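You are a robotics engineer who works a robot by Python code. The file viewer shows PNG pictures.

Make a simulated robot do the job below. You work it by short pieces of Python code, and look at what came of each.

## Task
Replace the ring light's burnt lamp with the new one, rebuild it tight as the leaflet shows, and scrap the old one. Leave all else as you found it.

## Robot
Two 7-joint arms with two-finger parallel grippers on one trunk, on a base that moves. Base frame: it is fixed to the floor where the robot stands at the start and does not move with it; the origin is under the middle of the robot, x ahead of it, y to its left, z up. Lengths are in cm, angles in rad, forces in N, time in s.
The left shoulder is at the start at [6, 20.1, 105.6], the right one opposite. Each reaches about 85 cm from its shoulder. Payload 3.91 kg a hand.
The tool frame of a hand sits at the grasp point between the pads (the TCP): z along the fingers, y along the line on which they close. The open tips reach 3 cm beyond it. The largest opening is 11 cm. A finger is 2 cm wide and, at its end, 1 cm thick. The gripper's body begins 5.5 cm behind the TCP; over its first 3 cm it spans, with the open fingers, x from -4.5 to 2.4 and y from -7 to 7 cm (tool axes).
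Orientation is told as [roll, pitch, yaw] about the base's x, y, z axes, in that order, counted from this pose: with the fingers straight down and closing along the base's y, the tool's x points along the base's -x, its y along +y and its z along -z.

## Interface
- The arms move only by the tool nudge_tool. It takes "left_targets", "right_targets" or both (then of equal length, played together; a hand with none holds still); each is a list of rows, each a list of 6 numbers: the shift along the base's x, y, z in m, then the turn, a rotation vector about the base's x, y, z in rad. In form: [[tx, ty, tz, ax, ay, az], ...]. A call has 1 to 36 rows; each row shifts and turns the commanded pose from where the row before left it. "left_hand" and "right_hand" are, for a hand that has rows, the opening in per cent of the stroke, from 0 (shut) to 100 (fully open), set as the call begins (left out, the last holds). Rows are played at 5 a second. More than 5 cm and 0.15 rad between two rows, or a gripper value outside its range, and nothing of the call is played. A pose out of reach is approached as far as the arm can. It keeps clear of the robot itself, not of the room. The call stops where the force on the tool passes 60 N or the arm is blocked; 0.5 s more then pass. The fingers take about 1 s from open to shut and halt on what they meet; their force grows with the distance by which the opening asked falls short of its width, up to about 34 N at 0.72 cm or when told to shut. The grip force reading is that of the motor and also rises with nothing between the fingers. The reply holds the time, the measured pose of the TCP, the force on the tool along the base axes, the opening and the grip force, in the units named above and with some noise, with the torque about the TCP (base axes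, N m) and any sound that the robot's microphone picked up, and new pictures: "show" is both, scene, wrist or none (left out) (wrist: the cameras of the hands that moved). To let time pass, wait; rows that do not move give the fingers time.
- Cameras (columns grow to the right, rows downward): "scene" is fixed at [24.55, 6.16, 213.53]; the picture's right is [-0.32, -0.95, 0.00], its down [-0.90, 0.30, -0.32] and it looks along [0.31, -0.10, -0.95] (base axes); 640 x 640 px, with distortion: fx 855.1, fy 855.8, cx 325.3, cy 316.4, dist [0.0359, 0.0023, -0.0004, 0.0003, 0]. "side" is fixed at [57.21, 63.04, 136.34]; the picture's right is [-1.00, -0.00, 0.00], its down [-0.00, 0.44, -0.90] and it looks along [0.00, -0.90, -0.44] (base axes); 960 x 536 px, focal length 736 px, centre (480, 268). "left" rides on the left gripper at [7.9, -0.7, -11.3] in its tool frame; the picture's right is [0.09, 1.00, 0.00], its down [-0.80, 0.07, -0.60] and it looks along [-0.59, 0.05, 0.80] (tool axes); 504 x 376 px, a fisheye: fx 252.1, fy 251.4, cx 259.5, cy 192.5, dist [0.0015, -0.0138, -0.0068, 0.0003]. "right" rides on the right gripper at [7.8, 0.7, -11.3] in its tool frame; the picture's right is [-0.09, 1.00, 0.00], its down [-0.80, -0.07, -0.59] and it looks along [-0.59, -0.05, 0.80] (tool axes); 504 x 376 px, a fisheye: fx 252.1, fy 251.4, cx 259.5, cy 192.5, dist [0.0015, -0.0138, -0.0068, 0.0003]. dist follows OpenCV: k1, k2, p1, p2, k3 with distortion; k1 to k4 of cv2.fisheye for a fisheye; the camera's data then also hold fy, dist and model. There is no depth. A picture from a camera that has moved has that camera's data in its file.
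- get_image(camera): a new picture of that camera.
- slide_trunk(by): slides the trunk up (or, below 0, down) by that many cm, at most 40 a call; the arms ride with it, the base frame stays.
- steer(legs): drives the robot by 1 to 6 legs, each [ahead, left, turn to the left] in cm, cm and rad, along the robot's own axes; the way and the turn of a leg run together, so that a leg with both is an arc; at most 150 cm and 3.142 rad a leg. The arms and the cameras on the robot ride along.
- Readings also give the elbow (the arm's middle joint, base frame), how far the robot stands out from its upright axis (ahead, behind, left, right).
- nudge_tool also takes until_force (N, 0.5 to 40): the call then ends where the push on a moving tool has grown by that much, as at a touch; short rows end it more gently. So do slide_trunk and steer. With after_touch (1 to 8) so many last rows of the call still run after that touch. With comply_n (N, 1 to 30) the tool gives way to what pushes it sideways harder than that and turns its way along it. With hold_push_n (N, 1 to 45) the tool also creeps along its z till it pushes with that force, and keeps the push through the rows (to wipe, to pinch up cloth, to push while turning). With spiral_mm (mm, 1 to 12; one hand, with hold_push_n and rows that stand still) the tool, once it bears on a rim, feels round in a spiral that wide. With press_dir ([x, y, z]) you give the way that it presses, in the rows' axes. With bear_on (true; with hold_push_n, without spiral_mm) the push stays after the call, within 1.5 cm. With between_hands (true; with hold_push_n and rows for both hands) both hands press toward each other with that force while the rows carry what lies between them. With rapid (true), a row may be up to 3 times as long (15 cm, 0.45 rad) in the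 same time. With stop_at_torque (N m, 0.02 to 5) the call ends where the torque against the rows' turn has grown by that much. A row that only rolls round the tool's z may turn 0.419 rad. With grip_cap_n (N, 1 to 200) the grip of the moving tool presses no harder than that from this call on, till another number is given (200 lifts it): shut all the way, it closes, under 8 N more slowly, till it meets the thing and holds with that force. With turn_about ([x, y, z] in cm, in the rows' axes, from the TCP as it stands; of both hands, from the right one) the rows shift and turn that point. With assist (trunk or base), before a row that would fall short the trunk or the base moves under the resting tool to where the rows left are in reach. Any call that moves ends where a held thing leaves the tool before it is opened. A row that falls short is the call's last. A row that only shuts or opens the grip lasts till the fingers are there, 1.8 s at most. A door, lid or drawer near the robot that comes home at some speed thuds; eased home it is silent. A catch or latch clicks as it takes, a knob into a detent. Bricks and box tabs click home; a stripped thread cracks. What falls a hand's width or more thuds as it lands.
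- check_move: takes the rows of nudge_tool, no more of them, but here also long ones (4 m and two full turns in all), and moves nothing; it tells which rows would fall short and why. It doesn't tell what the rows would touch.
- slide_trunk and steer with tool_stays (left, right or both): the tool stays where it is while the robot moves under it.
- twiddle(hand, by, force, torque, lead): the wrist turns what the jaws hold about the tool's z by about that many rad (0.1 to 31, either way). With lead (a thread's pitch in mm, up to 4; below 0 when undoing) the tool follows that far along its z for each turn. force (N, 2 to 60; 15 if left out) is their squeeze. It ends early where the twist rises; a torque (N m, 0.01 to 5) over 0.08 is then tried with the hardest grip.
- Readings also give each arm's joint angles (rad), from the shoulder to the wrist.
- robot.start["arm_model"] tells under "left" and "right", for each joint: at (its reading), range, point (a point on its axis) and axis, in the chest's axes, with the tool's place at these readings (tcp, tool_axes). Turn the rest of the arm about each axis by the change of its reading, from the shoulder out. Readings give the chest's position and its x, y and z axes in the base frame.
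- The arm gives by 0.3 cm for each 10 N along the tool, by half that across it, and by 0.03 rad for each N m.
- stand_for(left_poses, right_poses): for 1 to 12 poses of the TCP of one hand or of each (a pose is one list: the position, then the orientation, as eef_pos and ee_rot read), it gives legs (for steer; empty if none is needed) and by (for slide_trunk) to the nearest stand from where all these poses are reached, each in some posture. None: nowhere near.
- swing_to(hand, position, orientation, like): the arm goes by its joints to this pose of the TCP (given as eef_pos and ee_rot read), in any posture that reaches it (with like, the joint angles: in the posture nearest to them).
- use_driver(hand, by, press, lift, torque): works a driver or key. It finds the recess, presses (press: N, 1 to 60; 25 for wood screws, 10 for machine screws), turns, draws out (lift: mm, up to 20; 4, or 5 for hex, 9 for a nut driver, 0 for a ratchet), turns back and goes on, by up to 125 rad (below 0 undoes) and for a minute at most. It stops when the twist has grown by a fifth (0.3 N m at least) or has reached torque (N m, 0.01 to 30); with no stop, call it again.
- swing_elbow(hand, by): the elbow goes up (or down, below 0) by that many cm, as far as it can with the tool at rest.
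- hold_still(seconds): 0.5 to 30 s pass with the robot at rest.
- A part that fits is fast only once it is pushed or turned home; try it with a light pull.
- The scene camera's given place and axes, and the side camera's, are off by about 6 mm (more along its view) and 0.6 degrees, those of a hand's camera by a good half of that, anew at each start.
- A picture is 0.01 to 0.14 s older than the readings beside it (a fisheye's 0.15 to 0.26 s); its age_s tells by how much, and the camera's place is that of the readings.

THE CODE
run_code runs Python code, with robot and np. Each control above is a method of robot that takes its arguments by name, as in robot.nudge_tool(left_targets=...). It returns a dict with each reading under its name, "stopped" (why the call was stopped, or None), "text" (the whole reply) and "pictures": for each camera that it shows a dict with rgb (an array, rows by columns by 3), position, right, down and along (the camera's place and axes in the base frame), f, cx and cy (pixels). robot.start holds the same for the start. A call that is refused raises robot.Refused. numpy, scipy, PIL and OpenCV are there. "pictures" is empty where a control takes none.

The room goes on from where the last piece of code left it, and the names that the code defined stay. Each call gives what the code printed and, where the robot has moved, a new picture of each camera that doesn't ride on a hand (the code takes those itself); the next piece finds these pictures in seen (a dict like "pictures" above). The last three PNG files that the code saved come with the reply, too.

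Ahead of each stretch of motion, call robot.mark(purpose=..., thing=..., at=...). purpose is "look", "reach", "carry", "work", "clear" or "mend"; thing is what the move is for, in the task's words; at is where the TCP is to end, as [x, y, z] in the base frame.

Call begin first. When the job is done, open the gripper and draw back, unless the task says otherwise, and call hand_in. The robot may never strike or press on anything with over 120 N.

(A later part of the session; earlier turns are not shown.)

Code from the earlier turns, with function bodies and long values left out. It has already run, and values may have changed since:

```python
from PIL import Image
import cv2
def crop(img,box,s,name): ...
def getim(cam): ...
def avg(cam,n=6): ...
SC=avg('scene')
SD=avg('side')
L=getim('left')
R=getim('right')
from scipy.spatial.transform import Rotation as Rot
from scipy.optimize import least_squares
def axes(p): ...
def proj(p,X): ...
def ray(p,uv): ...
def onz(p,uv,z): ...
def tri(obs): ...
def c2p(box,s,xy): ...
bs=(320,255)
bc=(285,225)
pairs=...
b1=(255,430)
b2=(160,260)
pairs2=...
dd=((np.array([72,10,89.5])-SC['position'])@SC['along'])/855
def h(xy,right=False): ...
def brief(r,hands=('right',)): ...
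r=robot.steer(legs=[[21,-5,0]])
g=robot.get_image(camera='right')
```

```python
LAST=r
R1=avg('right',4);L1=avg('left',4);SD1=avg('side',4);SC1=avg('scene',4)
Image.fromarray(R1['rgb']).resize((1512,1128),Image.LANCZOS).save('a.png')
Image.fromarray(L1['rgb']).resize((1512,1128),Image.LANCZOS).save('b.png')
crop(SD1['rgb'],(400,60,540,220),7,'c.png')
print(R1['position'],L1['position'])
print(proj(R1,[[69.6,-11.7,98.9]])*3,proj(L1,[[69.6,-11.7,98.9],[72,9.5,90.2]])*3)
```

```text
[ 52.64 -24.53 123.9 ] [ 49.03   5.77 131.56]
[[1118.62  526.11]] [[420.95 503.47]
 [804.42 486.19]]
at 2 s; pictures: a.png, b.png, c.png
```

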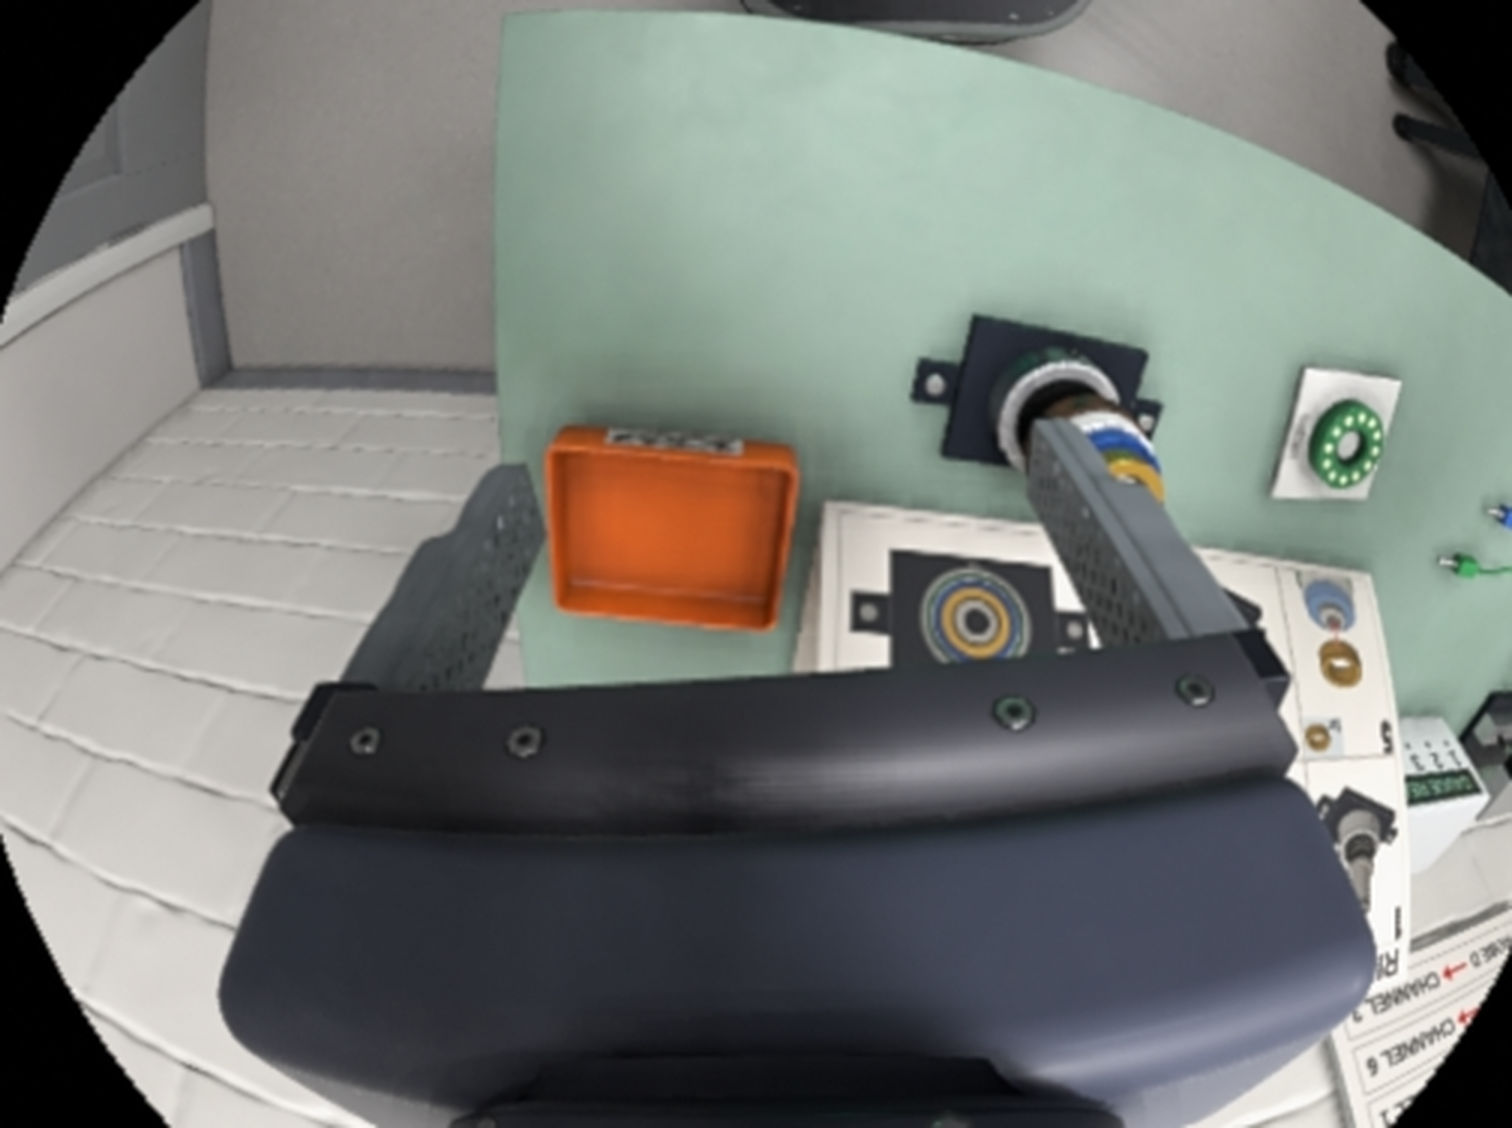

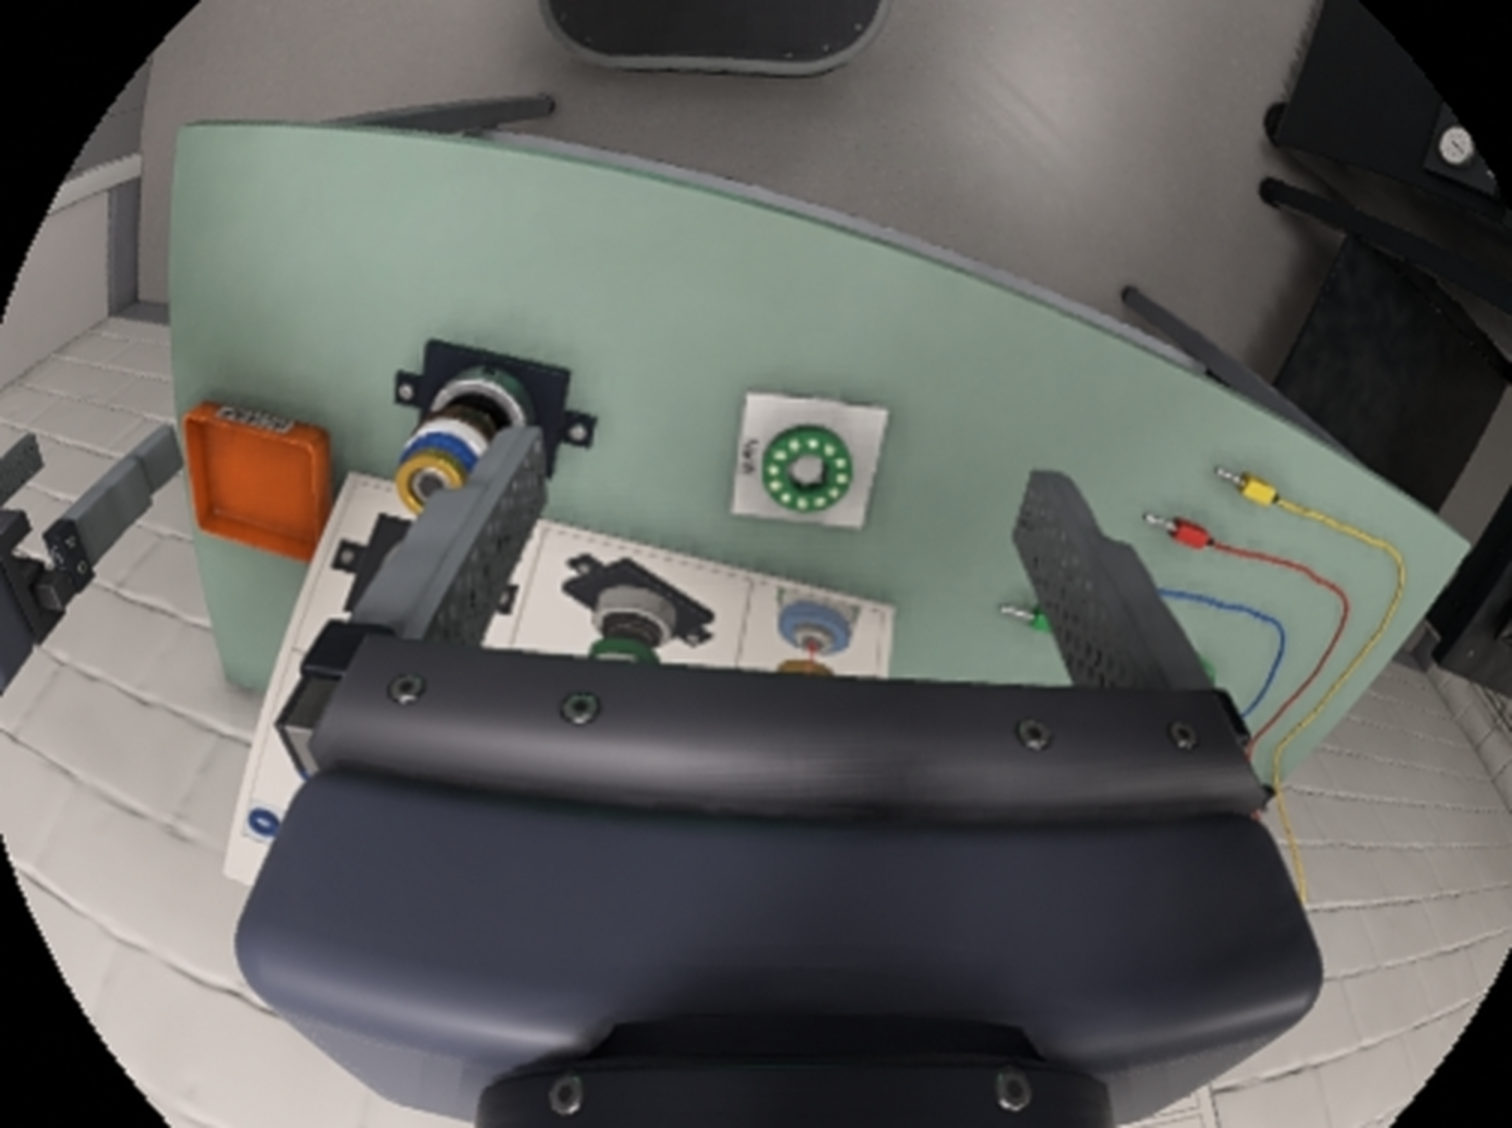

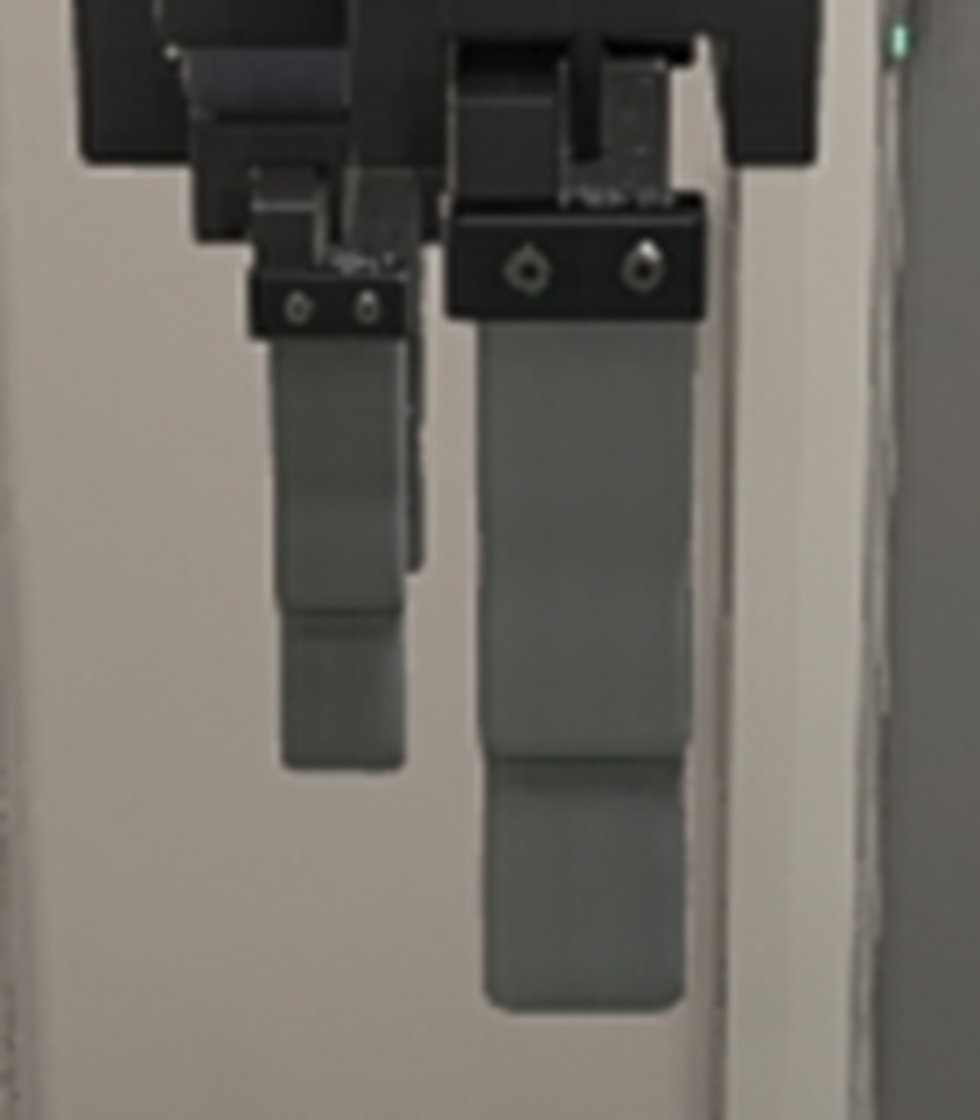

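```python
R0m=np.array([[-1,0,0],[0,1,0],[0,0,-1.]])
def toolR(rot): return Rot.from_euler('xyz',rot).as_matrix()@R0m
def t3(xy): return np.array(xy)/3-0.5
def adj(p,e,TR=None):
    q=dict(p); M=axes(p)
    dt=np.array(e[:3]);dr=np.array(e[3:6])
    # errors in the camera's own axes
    q['position']=p['position']+M.T@dt
    M2=Rot.from_rotvec(dr).as_matrix().T@M
    q['right'],q['down'],q['along']=M2; return q
OBS=[] # (cam, pic, name or fixed xyz, uv, sigma)
def add(cam,p,nm,uv,s=0.5): OBS.append((cam,p,nm,np.array(uv,float),s))
for k,(a,b) in pairs.items():
    if k in('nut top','tab'): continue
    add('side',SD,k,c2p(bs,8,a));add('scene',SC,k,c2p(bc,10,b))
for k,(a,b) in pairs2.items():
    add('side',SD,k,c2p(b1,8,a));add('scene',SC,k,c2p(b2,10,b))
add('scene',SC,'screw R',c2p(bc,10,(963,515)));add('scene',SC,'plate far-right',c2p(bc,10,(853,288)))
add('scene',SC,'table NR',(541.5,369),1);add('side',SD,'table NR',(552,271.5),1)
add('scene',SC,'leaf BR',(403,230),1);add('side',SD,'leaf BR',(354,308),1)
add('scene',SC,'leaf BL',(138.5,255.5),1);add('side',SD,'leaf BL',(180,538),2)
for k,uv in {'screw R':(934,384),'plate near-right':(975,318),'plate near-left':(1148,352),'plate far-right':(943,456),'card NR':(1305,367),'card NL':(1401,379),'card FL':(1367,499),'card FR':(1272,496),'lamp top':(1350,446),'table NR':(503,14),'leaf BR':(826,501),'leaf BL':(1372,573)}.items(): add('right',R1,k,t3(uv),0.7)
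for k,uv in {'screw R':(405,391),'screw L':(579,431),'post top':(430,484),'plate near-right':(428,343),'plate near-left':(570,372),'card NR':(747,393),'card NL':(888,408),'card FL':(863,527),'card FR':(731,513),'lamp top':(807,470),'table NR':(181,127),'leaf BR':(350,473),'leaf BL':(895,604)}.items(): add('left',L1,k,t3(uv),0.7)
def tpt(r,hd,v): return np.array(r[hd+'_eef_pos'])+toolR(r[hd+'_ee_rot'])@np.array(v)
add('side',SD1,tpt(LAST,'left',(0,5.9,3)),c2p((400,60),7,(585,1010)),1.2)
add('side',SD1,tpt(LAST,'right',(0,5.9,3)),c2p((400,60),7,(343,770)),1.0)
CAMS=['scene','side','left','right']
def bundle(verbose=True):
    names=sorted({o[2] for o in OBS if isinstance(o[2],str)})
    X0=[]
    for n in names:
        ob=[(o[1],o[3]) for o in OBS if isinstance(o[2],str) and o[2]==n]
        X0.append(tri(ob)[0])
    sig={'scene':[.4,.4,.8]+[.007]*3,'side':[.4,.4,.8]+[.007]*3,'left':[.22,.22,.35]+[.004]*3,'right':[.22,.22,.35]+[.004]*3}
    def f(x):
        E={c:x[6*i:6*i+6] for i,c in enumerate(CAMS)};X=x[24:].reshape(-1,3);res=[]
        for c,p,n,uv,s in OBS:
            Q=X[names.index(n)] if isinstance(n,str) else n
            res+=list((proj(adj(p,E[c]),Q)[0]-uv)/s)
        for c in CAMS: res+=list(E[c]/np.array(sig[c]))
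        return np.array(res)
    s=least_squares(f,np.r_[np.zeros(24),np.ravel(X0)],loss='soft_l1',x_scale=np.r_[np.tile([1,1,1,.02,.02,.02],4),np.ones(3*len(names))])
    E={c:s.x[6*i:6*i+6] for i,c in enumerate(CAMS)};X=dict(zip(names,s.x[24:].reshape(-1,3)))
    cov=np.sqrt(np.diag(np.linalg.inv(s.jac.T@s.jac)))[24:].reshape(-1,3)
    if verbose:
        for c in CAMS: print(c,E[c][:3],np.degrees(E[c][3:]))
        for i,n in enumerate(names): print(n,X[n],cov[i])
        rr=f(s.x)
        for i,o in enumerate(OBS):
            if np.abs(rr[2*i:2*i+2]).max()>1.5 or not isinstance(o[2],str): print('res',o[0],o[2],rr[2*i:2*i+2]*o[4])
    return E,X
E,X=bundle()
for hd,p in (('right',R1),('left',L1)):
    print(hd,proj(adj(p,E[hd]),[tpt(LAST,hd,v) for v in [(1,5.5,3),(-1,5.5,3),(1,-5.5,3),(-1,-5.5,3)]])*3+1.5)
```

```text
scene [0.17 0.14 0.18] [-0.52  0.23 -0.35]
side [ 0.11 -0.23  0.13] [ 0.1   0.36 -0.08]
left [-0.16  0.18 -1.04] [-0.03 -0.23 -0.04]
right [ 0.08  0.12 -0.2 ] [-0.06  0.01  0.32]
card FL [75.53 13.47 88.89] [0.21 0.26 0.28]
card FR [75.16  4.55 88.85] [0.2  0.24 0.27]
card NL [66.64 13.82 88.84] [0.17 0.25 0.27]
card NR [66.3   4.94 88.78] [0.17 0.23 0.25]
lamp top [70.95  9.14 90.22] [0.18 0.24 0.26]
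leaf BL [82.1  16.93 88.98] [0.26 0.28 0.33]
leaf BR [ 73.68 -23.81  88.69] [0.21 0.27 0.29]
plate far-left [73.39 -7.89 88.9 ] [0.19 0.25 0.26]
plate far-right [ 71.17 -17.47  89.27] [0.24 0.24 0.44]
plate near-left [65.66 -6.21 88.97] [0.16 0.23 0.24]
plate near-right [ 63.68 -15.81  88.94] [0.16 0.24 0.24]
post top [ 68.54 -11.88  98.87] [0.14 0.23 0.19]
screw L [69.83 -5.81 88.8 ] [0.17 0.24 0.25]
screw R [ 67.16 -17.91  88.96] [0.2  0.24 0.36]
table NR [ 45.99 -36.36  87.98] [0.2  0.33 0.33]
res scene plate near-left [0.01 0.86]
res scene table NR [ 0.44 -1.84]
res side [ 56.78  12.24 117.33] [-0.5  -0.54]
res side [ 60.5  -19.35 109.56] [ 0.53 -0.32]
right [[1023.02  416.79]
 [1016.84  495.64]
 [ 524.82  458.87]
 [ 546.57  533.04]]
left [[1024.13  460.66]
 [1004.11  532.19]
 [ 545.25  423.02]
 [ 551.22  498.63]]
at 2 s; pictures: none, as the robot has not moved
```

```python
from scipy.interpolate import PchipInterpolator
CMD={hd:np.r_[np.array(LAST[hd+'_eef_pos'],float),0.] for hd in('left','right')}  # x,y,z,yaw as commanded
def path(start,wps,vmax=3.6,round_=2.5,n=None,amax=1.3,vend=None):
    """rows along a polyline with rounded corners and eased speed; 4th coordinate is yaw"""
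    P=[np.array(start,float)]+[np.array(list(w)+[start[3]]*(4-len(w)),float) for w in wps]
    W=np.array([1,1,1,28.])
    pts=[P[0]]
    for i in range(1,len(P)-1):
        a,b,c=P[i-1],P[i],P[i+1];la=np.linalg.norm((a-b)*W);lc=np.linalg.norm((c-b)*W)
        ra=min(round_,la*0.5);rc=min(round_,lc*0.5)
        p0=b+(a-b)*ra/max(la,1e-9);p2=b+(c-b)*rc/max(lc,1e-9)
        for t in np.linspace(0,1,12): pts.append((1-t)**2*p0+2*t*(1-t)*b+t*t*p2)
    pts.append(P[-1]);pts=np.array(pts)
    s=np.r_[0,np.cumsum(np.linalg.norm(np.diff(pts,axis=0)*W,axis=1))];Ltot=s[-1]
    if n is None:
        n=1
        while True:
            k=np.arange(n);v=np.minimum(np.minimum(amax*(k+0.6),amax*0.7*(n-k-0.4)),vmax)
            if v.sum()>=Ltot: break
            n+=1
    k=np.arange(n);v=np.minimum(np.minimum(amax*(k+0.6),amax*0.7*(n-k-0.4)),vmax)
    ss=np.r_[0,np.cumsum(v)]/v.sum()*Ltot
    return np.array([np.interp(ss,s,pts[:,j]) for j in range(4)]).T
def torows(Q):
    D=np.diff(Q,axis=0);return [[d[0]/100,d[1]/100,d[2]/100,0,0,d[3]] for d in D.tolist()]
def pct(w): return float(np.clip(w/11*100,0,100))
def play(Qs,widths={},**kw):
    global LAST
    n=max(len(q) for q in Qs.values());args={}
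    for hd,Q in Qs.items():
        Q=np.vstack([Q]+[Q[-1:]]*(n-len(Q)));args[hd+'_targets']=torows(Q)
        if hd in widths and widths[hd] is not None: args[hd+'_hand']=pct(widths[hd])
    r=robot.nudge_tool(**args,**kw);LAST=r
    for hd,Q in Qs.items():
        CMD[hd]=Q[-1].copy() if not r['stopped'] else np.r_[r[hd+'_eef_pos'],r[hd+'_ee_rot'][2]]
    brief(r,list(Qs))
    for ln in r['text'].split('\n'):
        if not ln.startswith(('time','left_','right_','trunk travel','robot x','stands out','chest')): print('  >',ln)
    return r
def go(hd,wps,w=None,vmax=3.6,round_=2.5,amax=1.3,n=None,**kw):
    return play({hd:path(CMD[hd],wps,vmax,round_,n,amax)},{hd:w},**kw)
POST=np.array([68.55,-11.9])
Q=path(CMD['right'],[(*POST,106.5),(*POST,104.3)]);print(Q)
print(robot.check_move(right_targets=torows(Q))['text'])
robot.mark(purpose='reach',thing="ring light's brass nut",at=[*POST,101.0])
r=play({'right':Q},{'right':6.2})
R2=avg('right',4);SD2=avg('side',4);r2=r
crop(R2['rgb'],(170,60,350,230),7,'a.png')
crop(SD2['rgb'],(330,190,440,340),8,'b.png')
```

```text
[[ 60.49 -25.25 112.57   0.  ]
 [ 60.82 -24.7  112.32   0.  ]
 [ 61.7  -23.24 111.66   0.  ]
 [ 63.14 -20.86 110.58   0.  ]
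 [ 64.67 -18.33 109.43   0.  ]
 [ 66.19 -15.8  108.28   0.  ]
 [ 67.58 -13.51 107.22   0.  ]
 [ 68.45 -12.07 106.02   0.  ]
 [ 68.55 -11.9  104.78   0.  ]
 [ 68.55 -11.9  104.3    0.  ]]
every row is in reach
t=4.8 stopped=None
 right pos [68.49, -11.9, 104.29] rot [np.float64(-0.001), np.float64(0.003), np.float64(0.001)] F [-0.3, 1.0, -0.7] T [-0.03, 0.02, -0.01] w 6.20 gf 0.1
  > right joints allow a turn about the tool's z of: [3.316, -4.014]
at 5 s; pictures: scene, side, a.png, b.png
```

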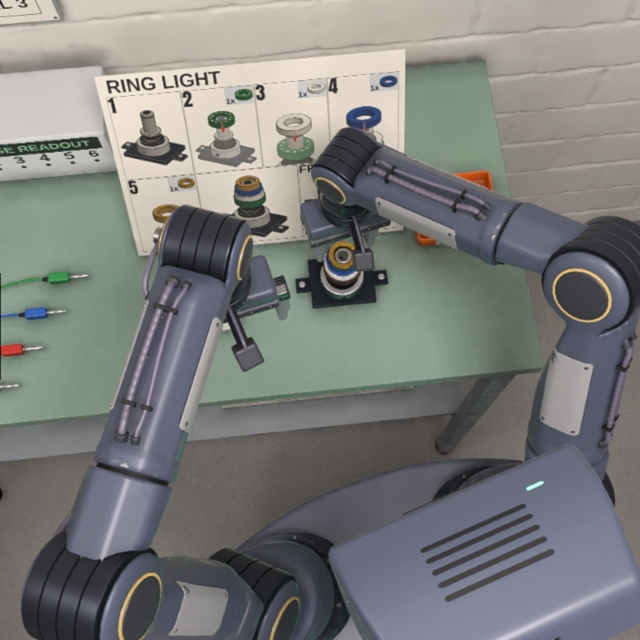

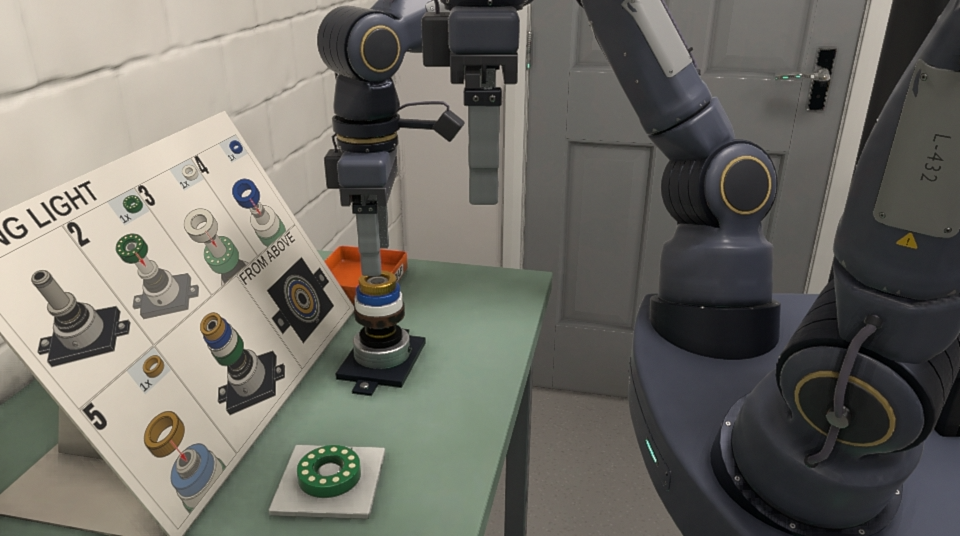

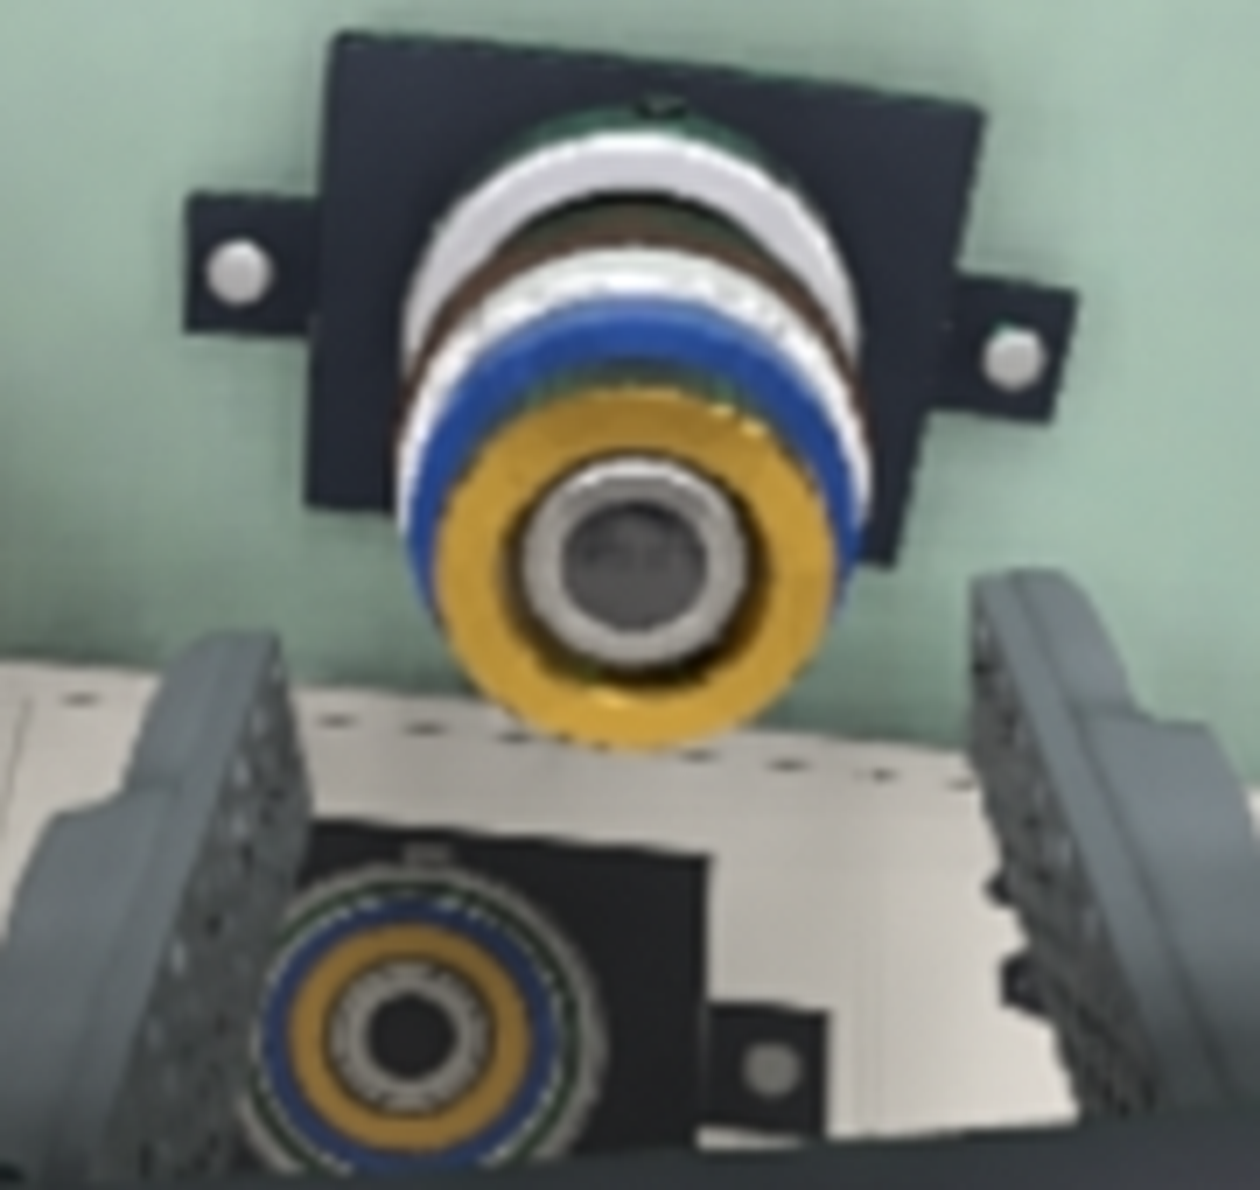

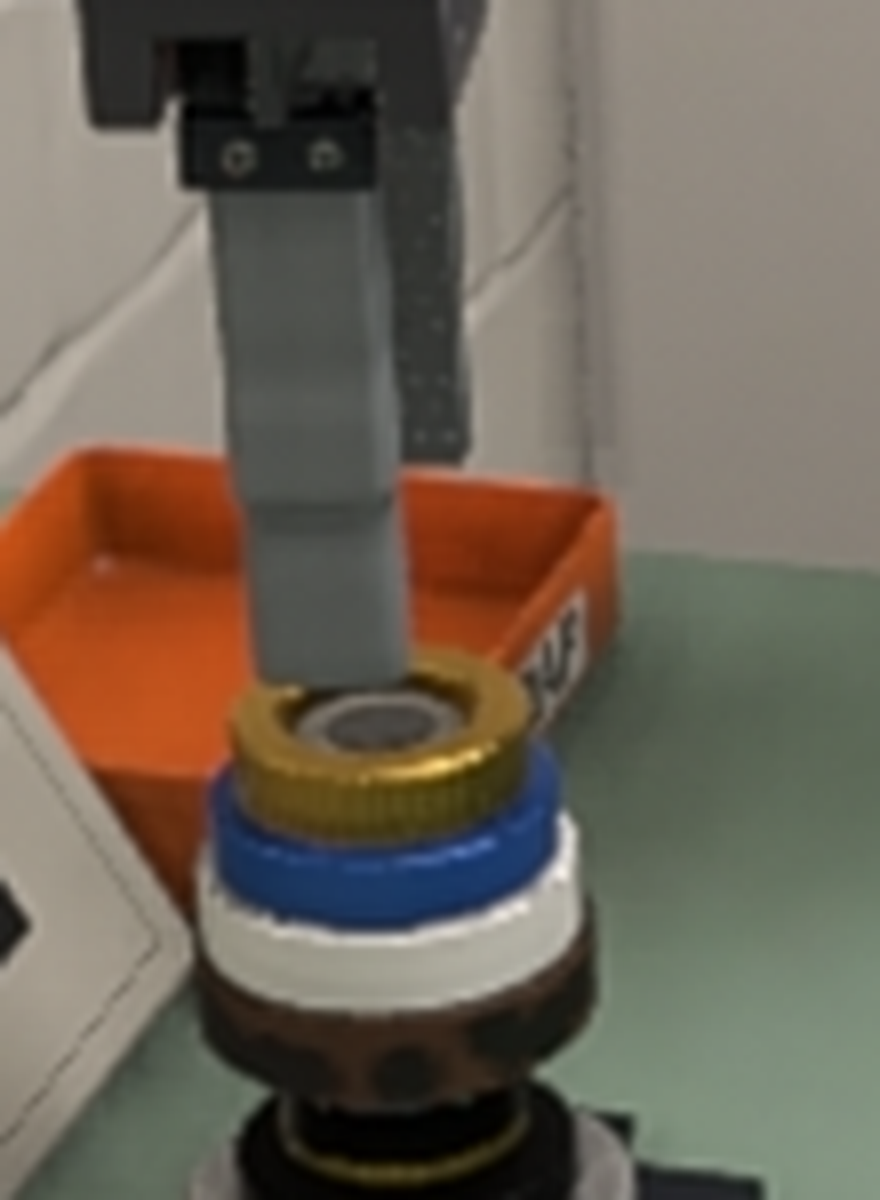

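```python
def brief(r,hands=('right',)):
    s='t=%.1f stopped=%s'%(r['time'],r['stopped'])
    for hd in hands:
        s+='\n %s pos %s rot %s F %s T %s w %.2f gf %.1f'%(hd,r[hd+'_eef_pos'],r[hd+'_ee_rot'],r[hd+'_contact_force'],r[hd+'_wrist_torque'],r[hd+'_width'],r[hd+'_grasp_force'])
    print(s)
bb=(170,60)
for k,uv in {'screw R':(240,272),'screw L':(1013,358),'post top':(635,565),'plate near-right':(333,35),'plate near-left':(984,110),'plate far-right':(303,503),'plate far-left':(893,568)}.items(): add('right',R2,k,c2p(bb,7,uv),0.5 if 'plate' not in k else 0.8)
add('side',SD2,tpt(r2,'right',(0,3.1+.45,3)),c2p((330,190),8,(330,686)),0.4)
add('right',R2,tpt(r2,'right',(0.95,-3.1,2.93)),c2p(bb,7,(274,634)),1.0)
add('right',R2,tpt(r2,'right',(0.95,3.1,2.93)),c2p(bb,7,(973,579)),1.0)
E,X=bundle()
def circ(c,rad,z,n=120):
    t=np.linspace(0,2*np.pi,n);return np.c_[c[0]+rad*np.cos(t),c[1]+rad*np.sin(t),np.full(n,z)]
def overlay(p,cam,box,s,curves,name):
    im=np.array(Image.fromarray(p['rgb']).crop(box).resize((int((box[2]-box[0])*s),int((box[3]-box[1])*s)),Image.LANCZOS))
    q=adj(p,E[cam])
    for C,col in curves:
        uv=(proj(q,C)+0.5-np.array(box[:2]))*s
        for u in uv: cv2.circle(im,(int(round(u[0])),int(round(u[1]))),1,col,-1)
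    if name: Image.fromarray(im).save(name)
    return im
c=X['post top'][:2];zt=X['post top'][2]
cur=[(circ(c,2.12,zt+0.15),(255,0,0)),(circ(c,2.12,zt-1.05),(255,0,0)),(circ(c,2.5,zt-1.05),(0,255,255)),(circ(c,2.5,zt-2.15),(0,255,255)),(circ(c,2.75,zt-2.15),(255,0,255)),(circ(c,2.75,zt-3.25),(255,0,255)),(circ(c,2.9,zt-3.25),(0,255,0)),(circ(c,2.9,zt-4.45),(0,255,0))]
overlay(SD,'side',(345,262,415,342),14,cur,'a.png');overlay(R2,'right',(215,75,305,175),11,cur,'b.png');
```

```text
scene [0.15 0.16 0.46] [-0.58  0.26 -0.48]
side [ 0.18 -0.25  0.49] [ 0.14  0.4  -0.34]
left [-0.19  0.07 -1.07] [ 0.06 -0.19 -0.13]
right [-0.15  0.17 -0.18] [0.11 0.34 0.16]
card FL [75.22 13.43 89.  ] [0.13 0.17 0.21]
card FR [74.88  4.53 88.94] [0.11 0.16 0.18]
card NL [66.38 13.75 88.98] [0.1  0.17 0.2 ]
card NR [66.06  4.9  88.9 ] [0.09 0.15 0.17]
lamp top [70.68  9.1  90.33] [0.1  0.16 0.18]
leaf BL [81.75 16.88 89.1 ] [0.18 0.2  0.27]
leaf BR [ 73.5  -23.78  88.75] [0.13 0.19 0.21]
plate far-left [73.13 -7.85 89.01] [0.09 0.15 0.16]
plate far-right [ 71.05 -17.45  89.13] [0.16 0.16 0.34]
plate near-left [65.45 -6.22 89.07] [0.08 0.14 0.15]
plate near-right [ 63.48 -15.8   89.04] [0.08 0.16 0.16]
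post top [ 68.32 -11.82  98.93] [0.07 0.13 0.11]
screw L [69.57 -5.78 88.92] [0.08 0.13 0.15]
screw R [ 67.05 -17.88  88.81] [0.12 0.16 0.29]
table NR [ 45.93 -36.45  88.04] [0.16 0.26 0.32]
res scene plate near-left [0.11 0.79]
res scene table NR [ 1.15 -2.23]
res side [ 56.78  12.24 117.33] [-1.55 -0.15]
res side [ 60.5  -19.35 109.56] [-0.19 -0.16]
res side [ 68.48  -8.35 101.29] [-0.   -0.38]
res right [ 67.53 -15.   101.37] [ 1.67 -0.5 ]
res right [ 67.53  -8.8  101.36] [-1.89 -0.72]
at 5 s; pictures: a.png, b.png
```

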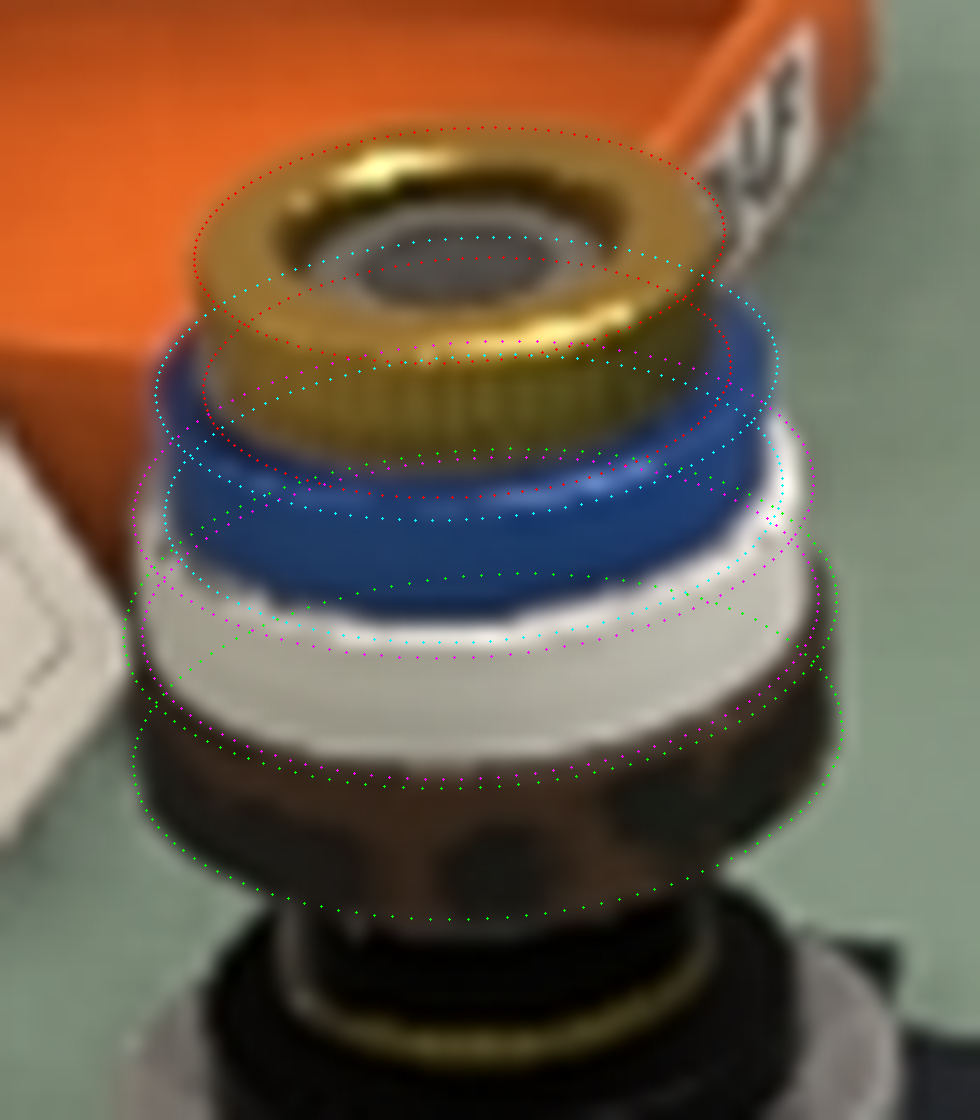

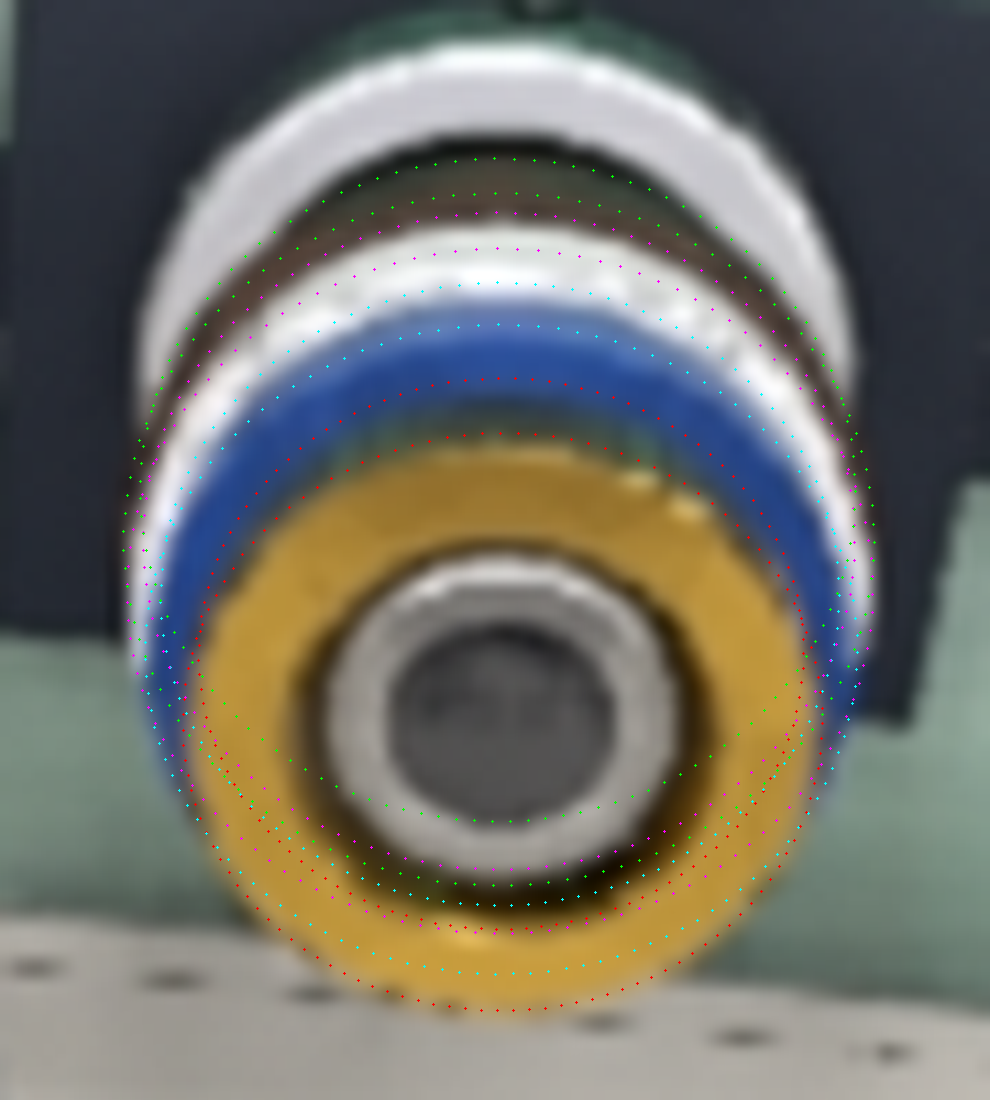

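```python
POST=np.array([68.33,-11.82])
off=np.array(r2['right_eef_pos'])-CMD['right'][:3];print(off)
robot.mark(purpose='reach',thing="ring light's brass nut",at=[*POST,101.27])
r=go('right',[(POST[0]+0.03,POST[1],101.27)],w=5.4,amax=0.8)
def still(hd,n=2): return np.array([CMD[hd]]*(n+1))
R3a=getim('right');SD3=avg('side',3)
crop(R3a['rgb'],(170,60,350,230),6,'a.png')
cur=[(np.array([tpt(r,'right',(x,2.7+.45,3)) for x in np.linspace(-1,1,20)]),(255,0,0))]
overlay(SD3,'side',(345,252,415,332),12,cur,'b.png');
```

```text
[-0.06  0.   -0.01]
t=6.2 stopped=None
 right pos [68.3, -11.87, 101.28] rot [-0.001, 0.005, 0.001] F [0.1, 0.2, -0.5] T [0.01, 0.02, -0.01] w 5.41 gf 0.1
  > right joints allow a turn about the tool's z of: [3.491, -4.014]
at 6 s; pictures: scene, side, a.png, b.png
```

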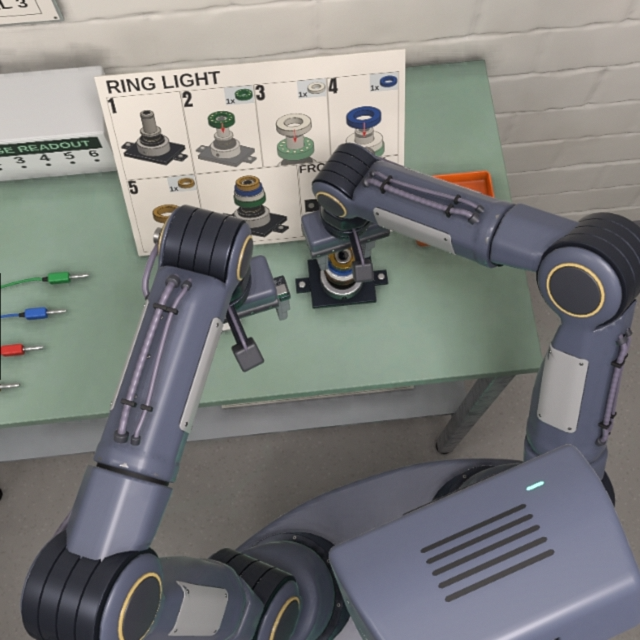

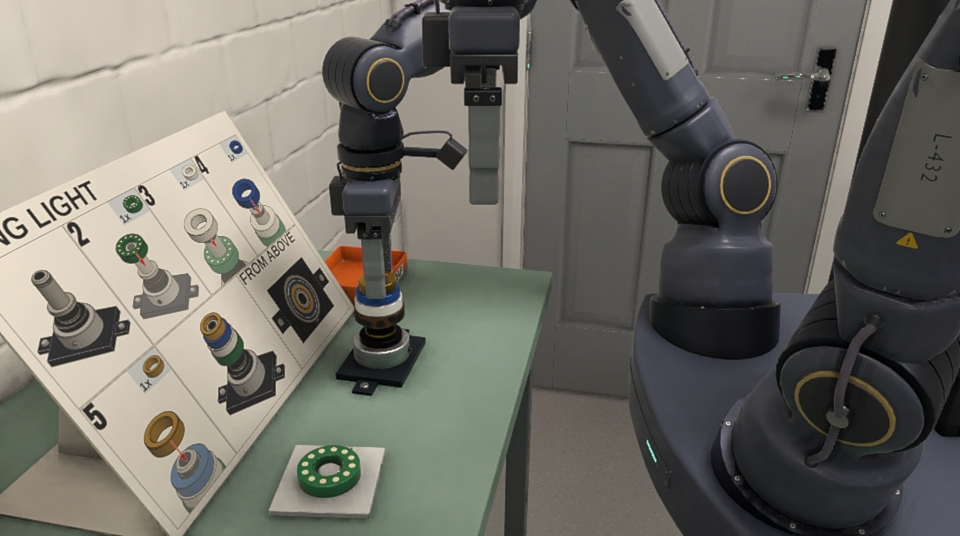

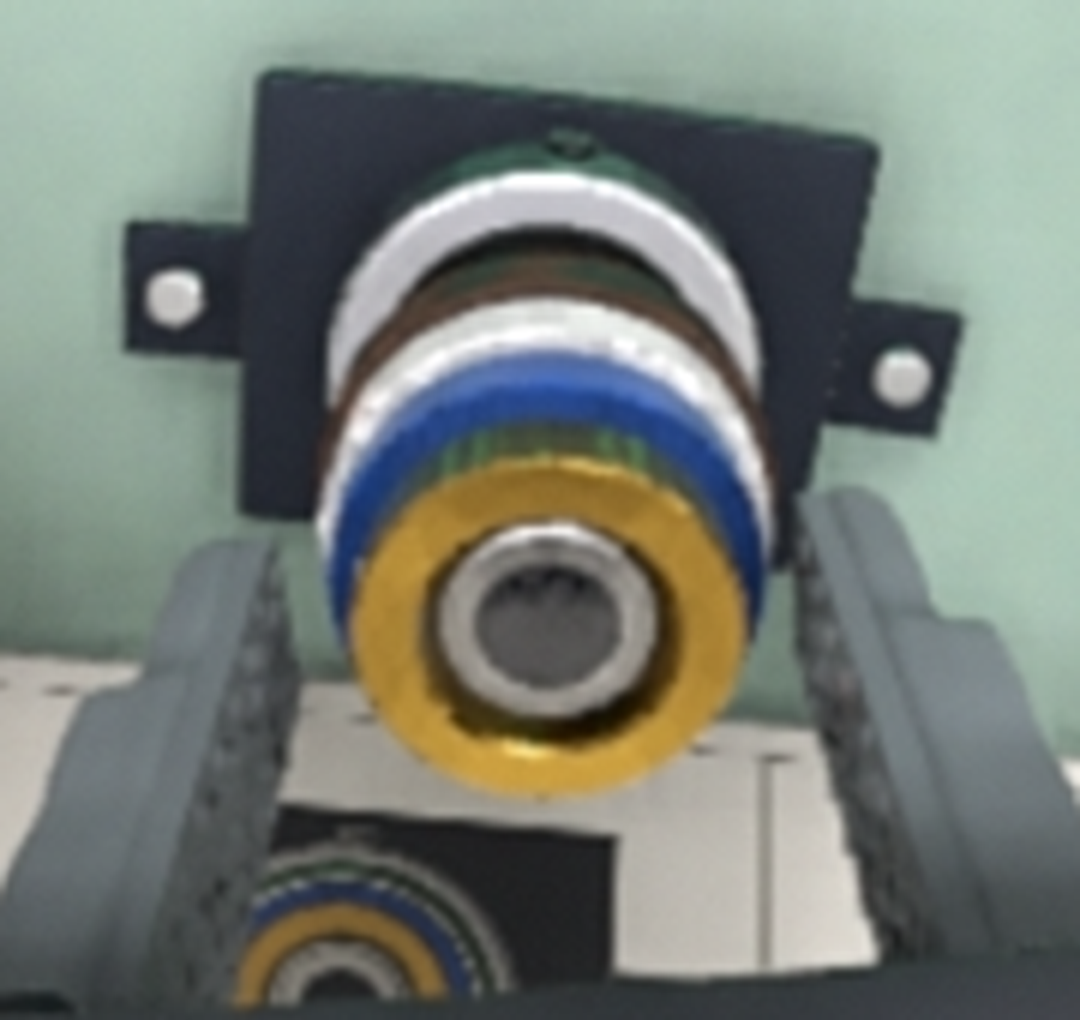

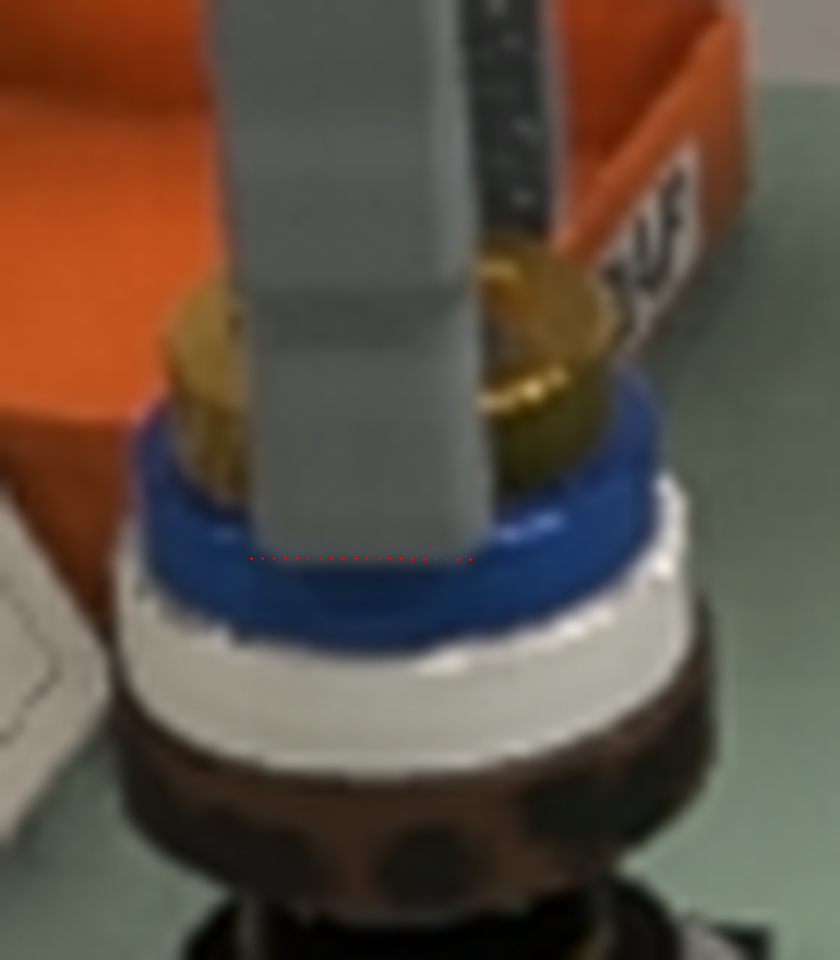

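```python
robot.mark(purpose='work',thing="ring light's brass nut",at=[*POST,101.27])
Q=np.array([CMD['right'],CMD['right']+[0,0.04,0,0]]+[CMD['right']+[0,0.04,0,0]]*3)
r=play({'right':Q},{'right':0})
R3=avg('right',3);SD3=avg('side',3);r3=r
crop(R3['rgb'],(170,60,350,230),6,'a.png')
crop(SD3['rgb'],(345,252,415,332),12,'b.png')
```

```text
t=7.5 stopped=None
 right pos [68.29, -11.82, 101.37] rot [-0.001, 0.001, 0.001] F [0.0, -2.3, 0.1] T [0.21, 0.04, 0.01] w 4.09 gf 33.3
  > right joints allow a turn about the tool's z of: [3.316, -4.014]
at 8 s; pictures: scene, side, a.png, b.png
```

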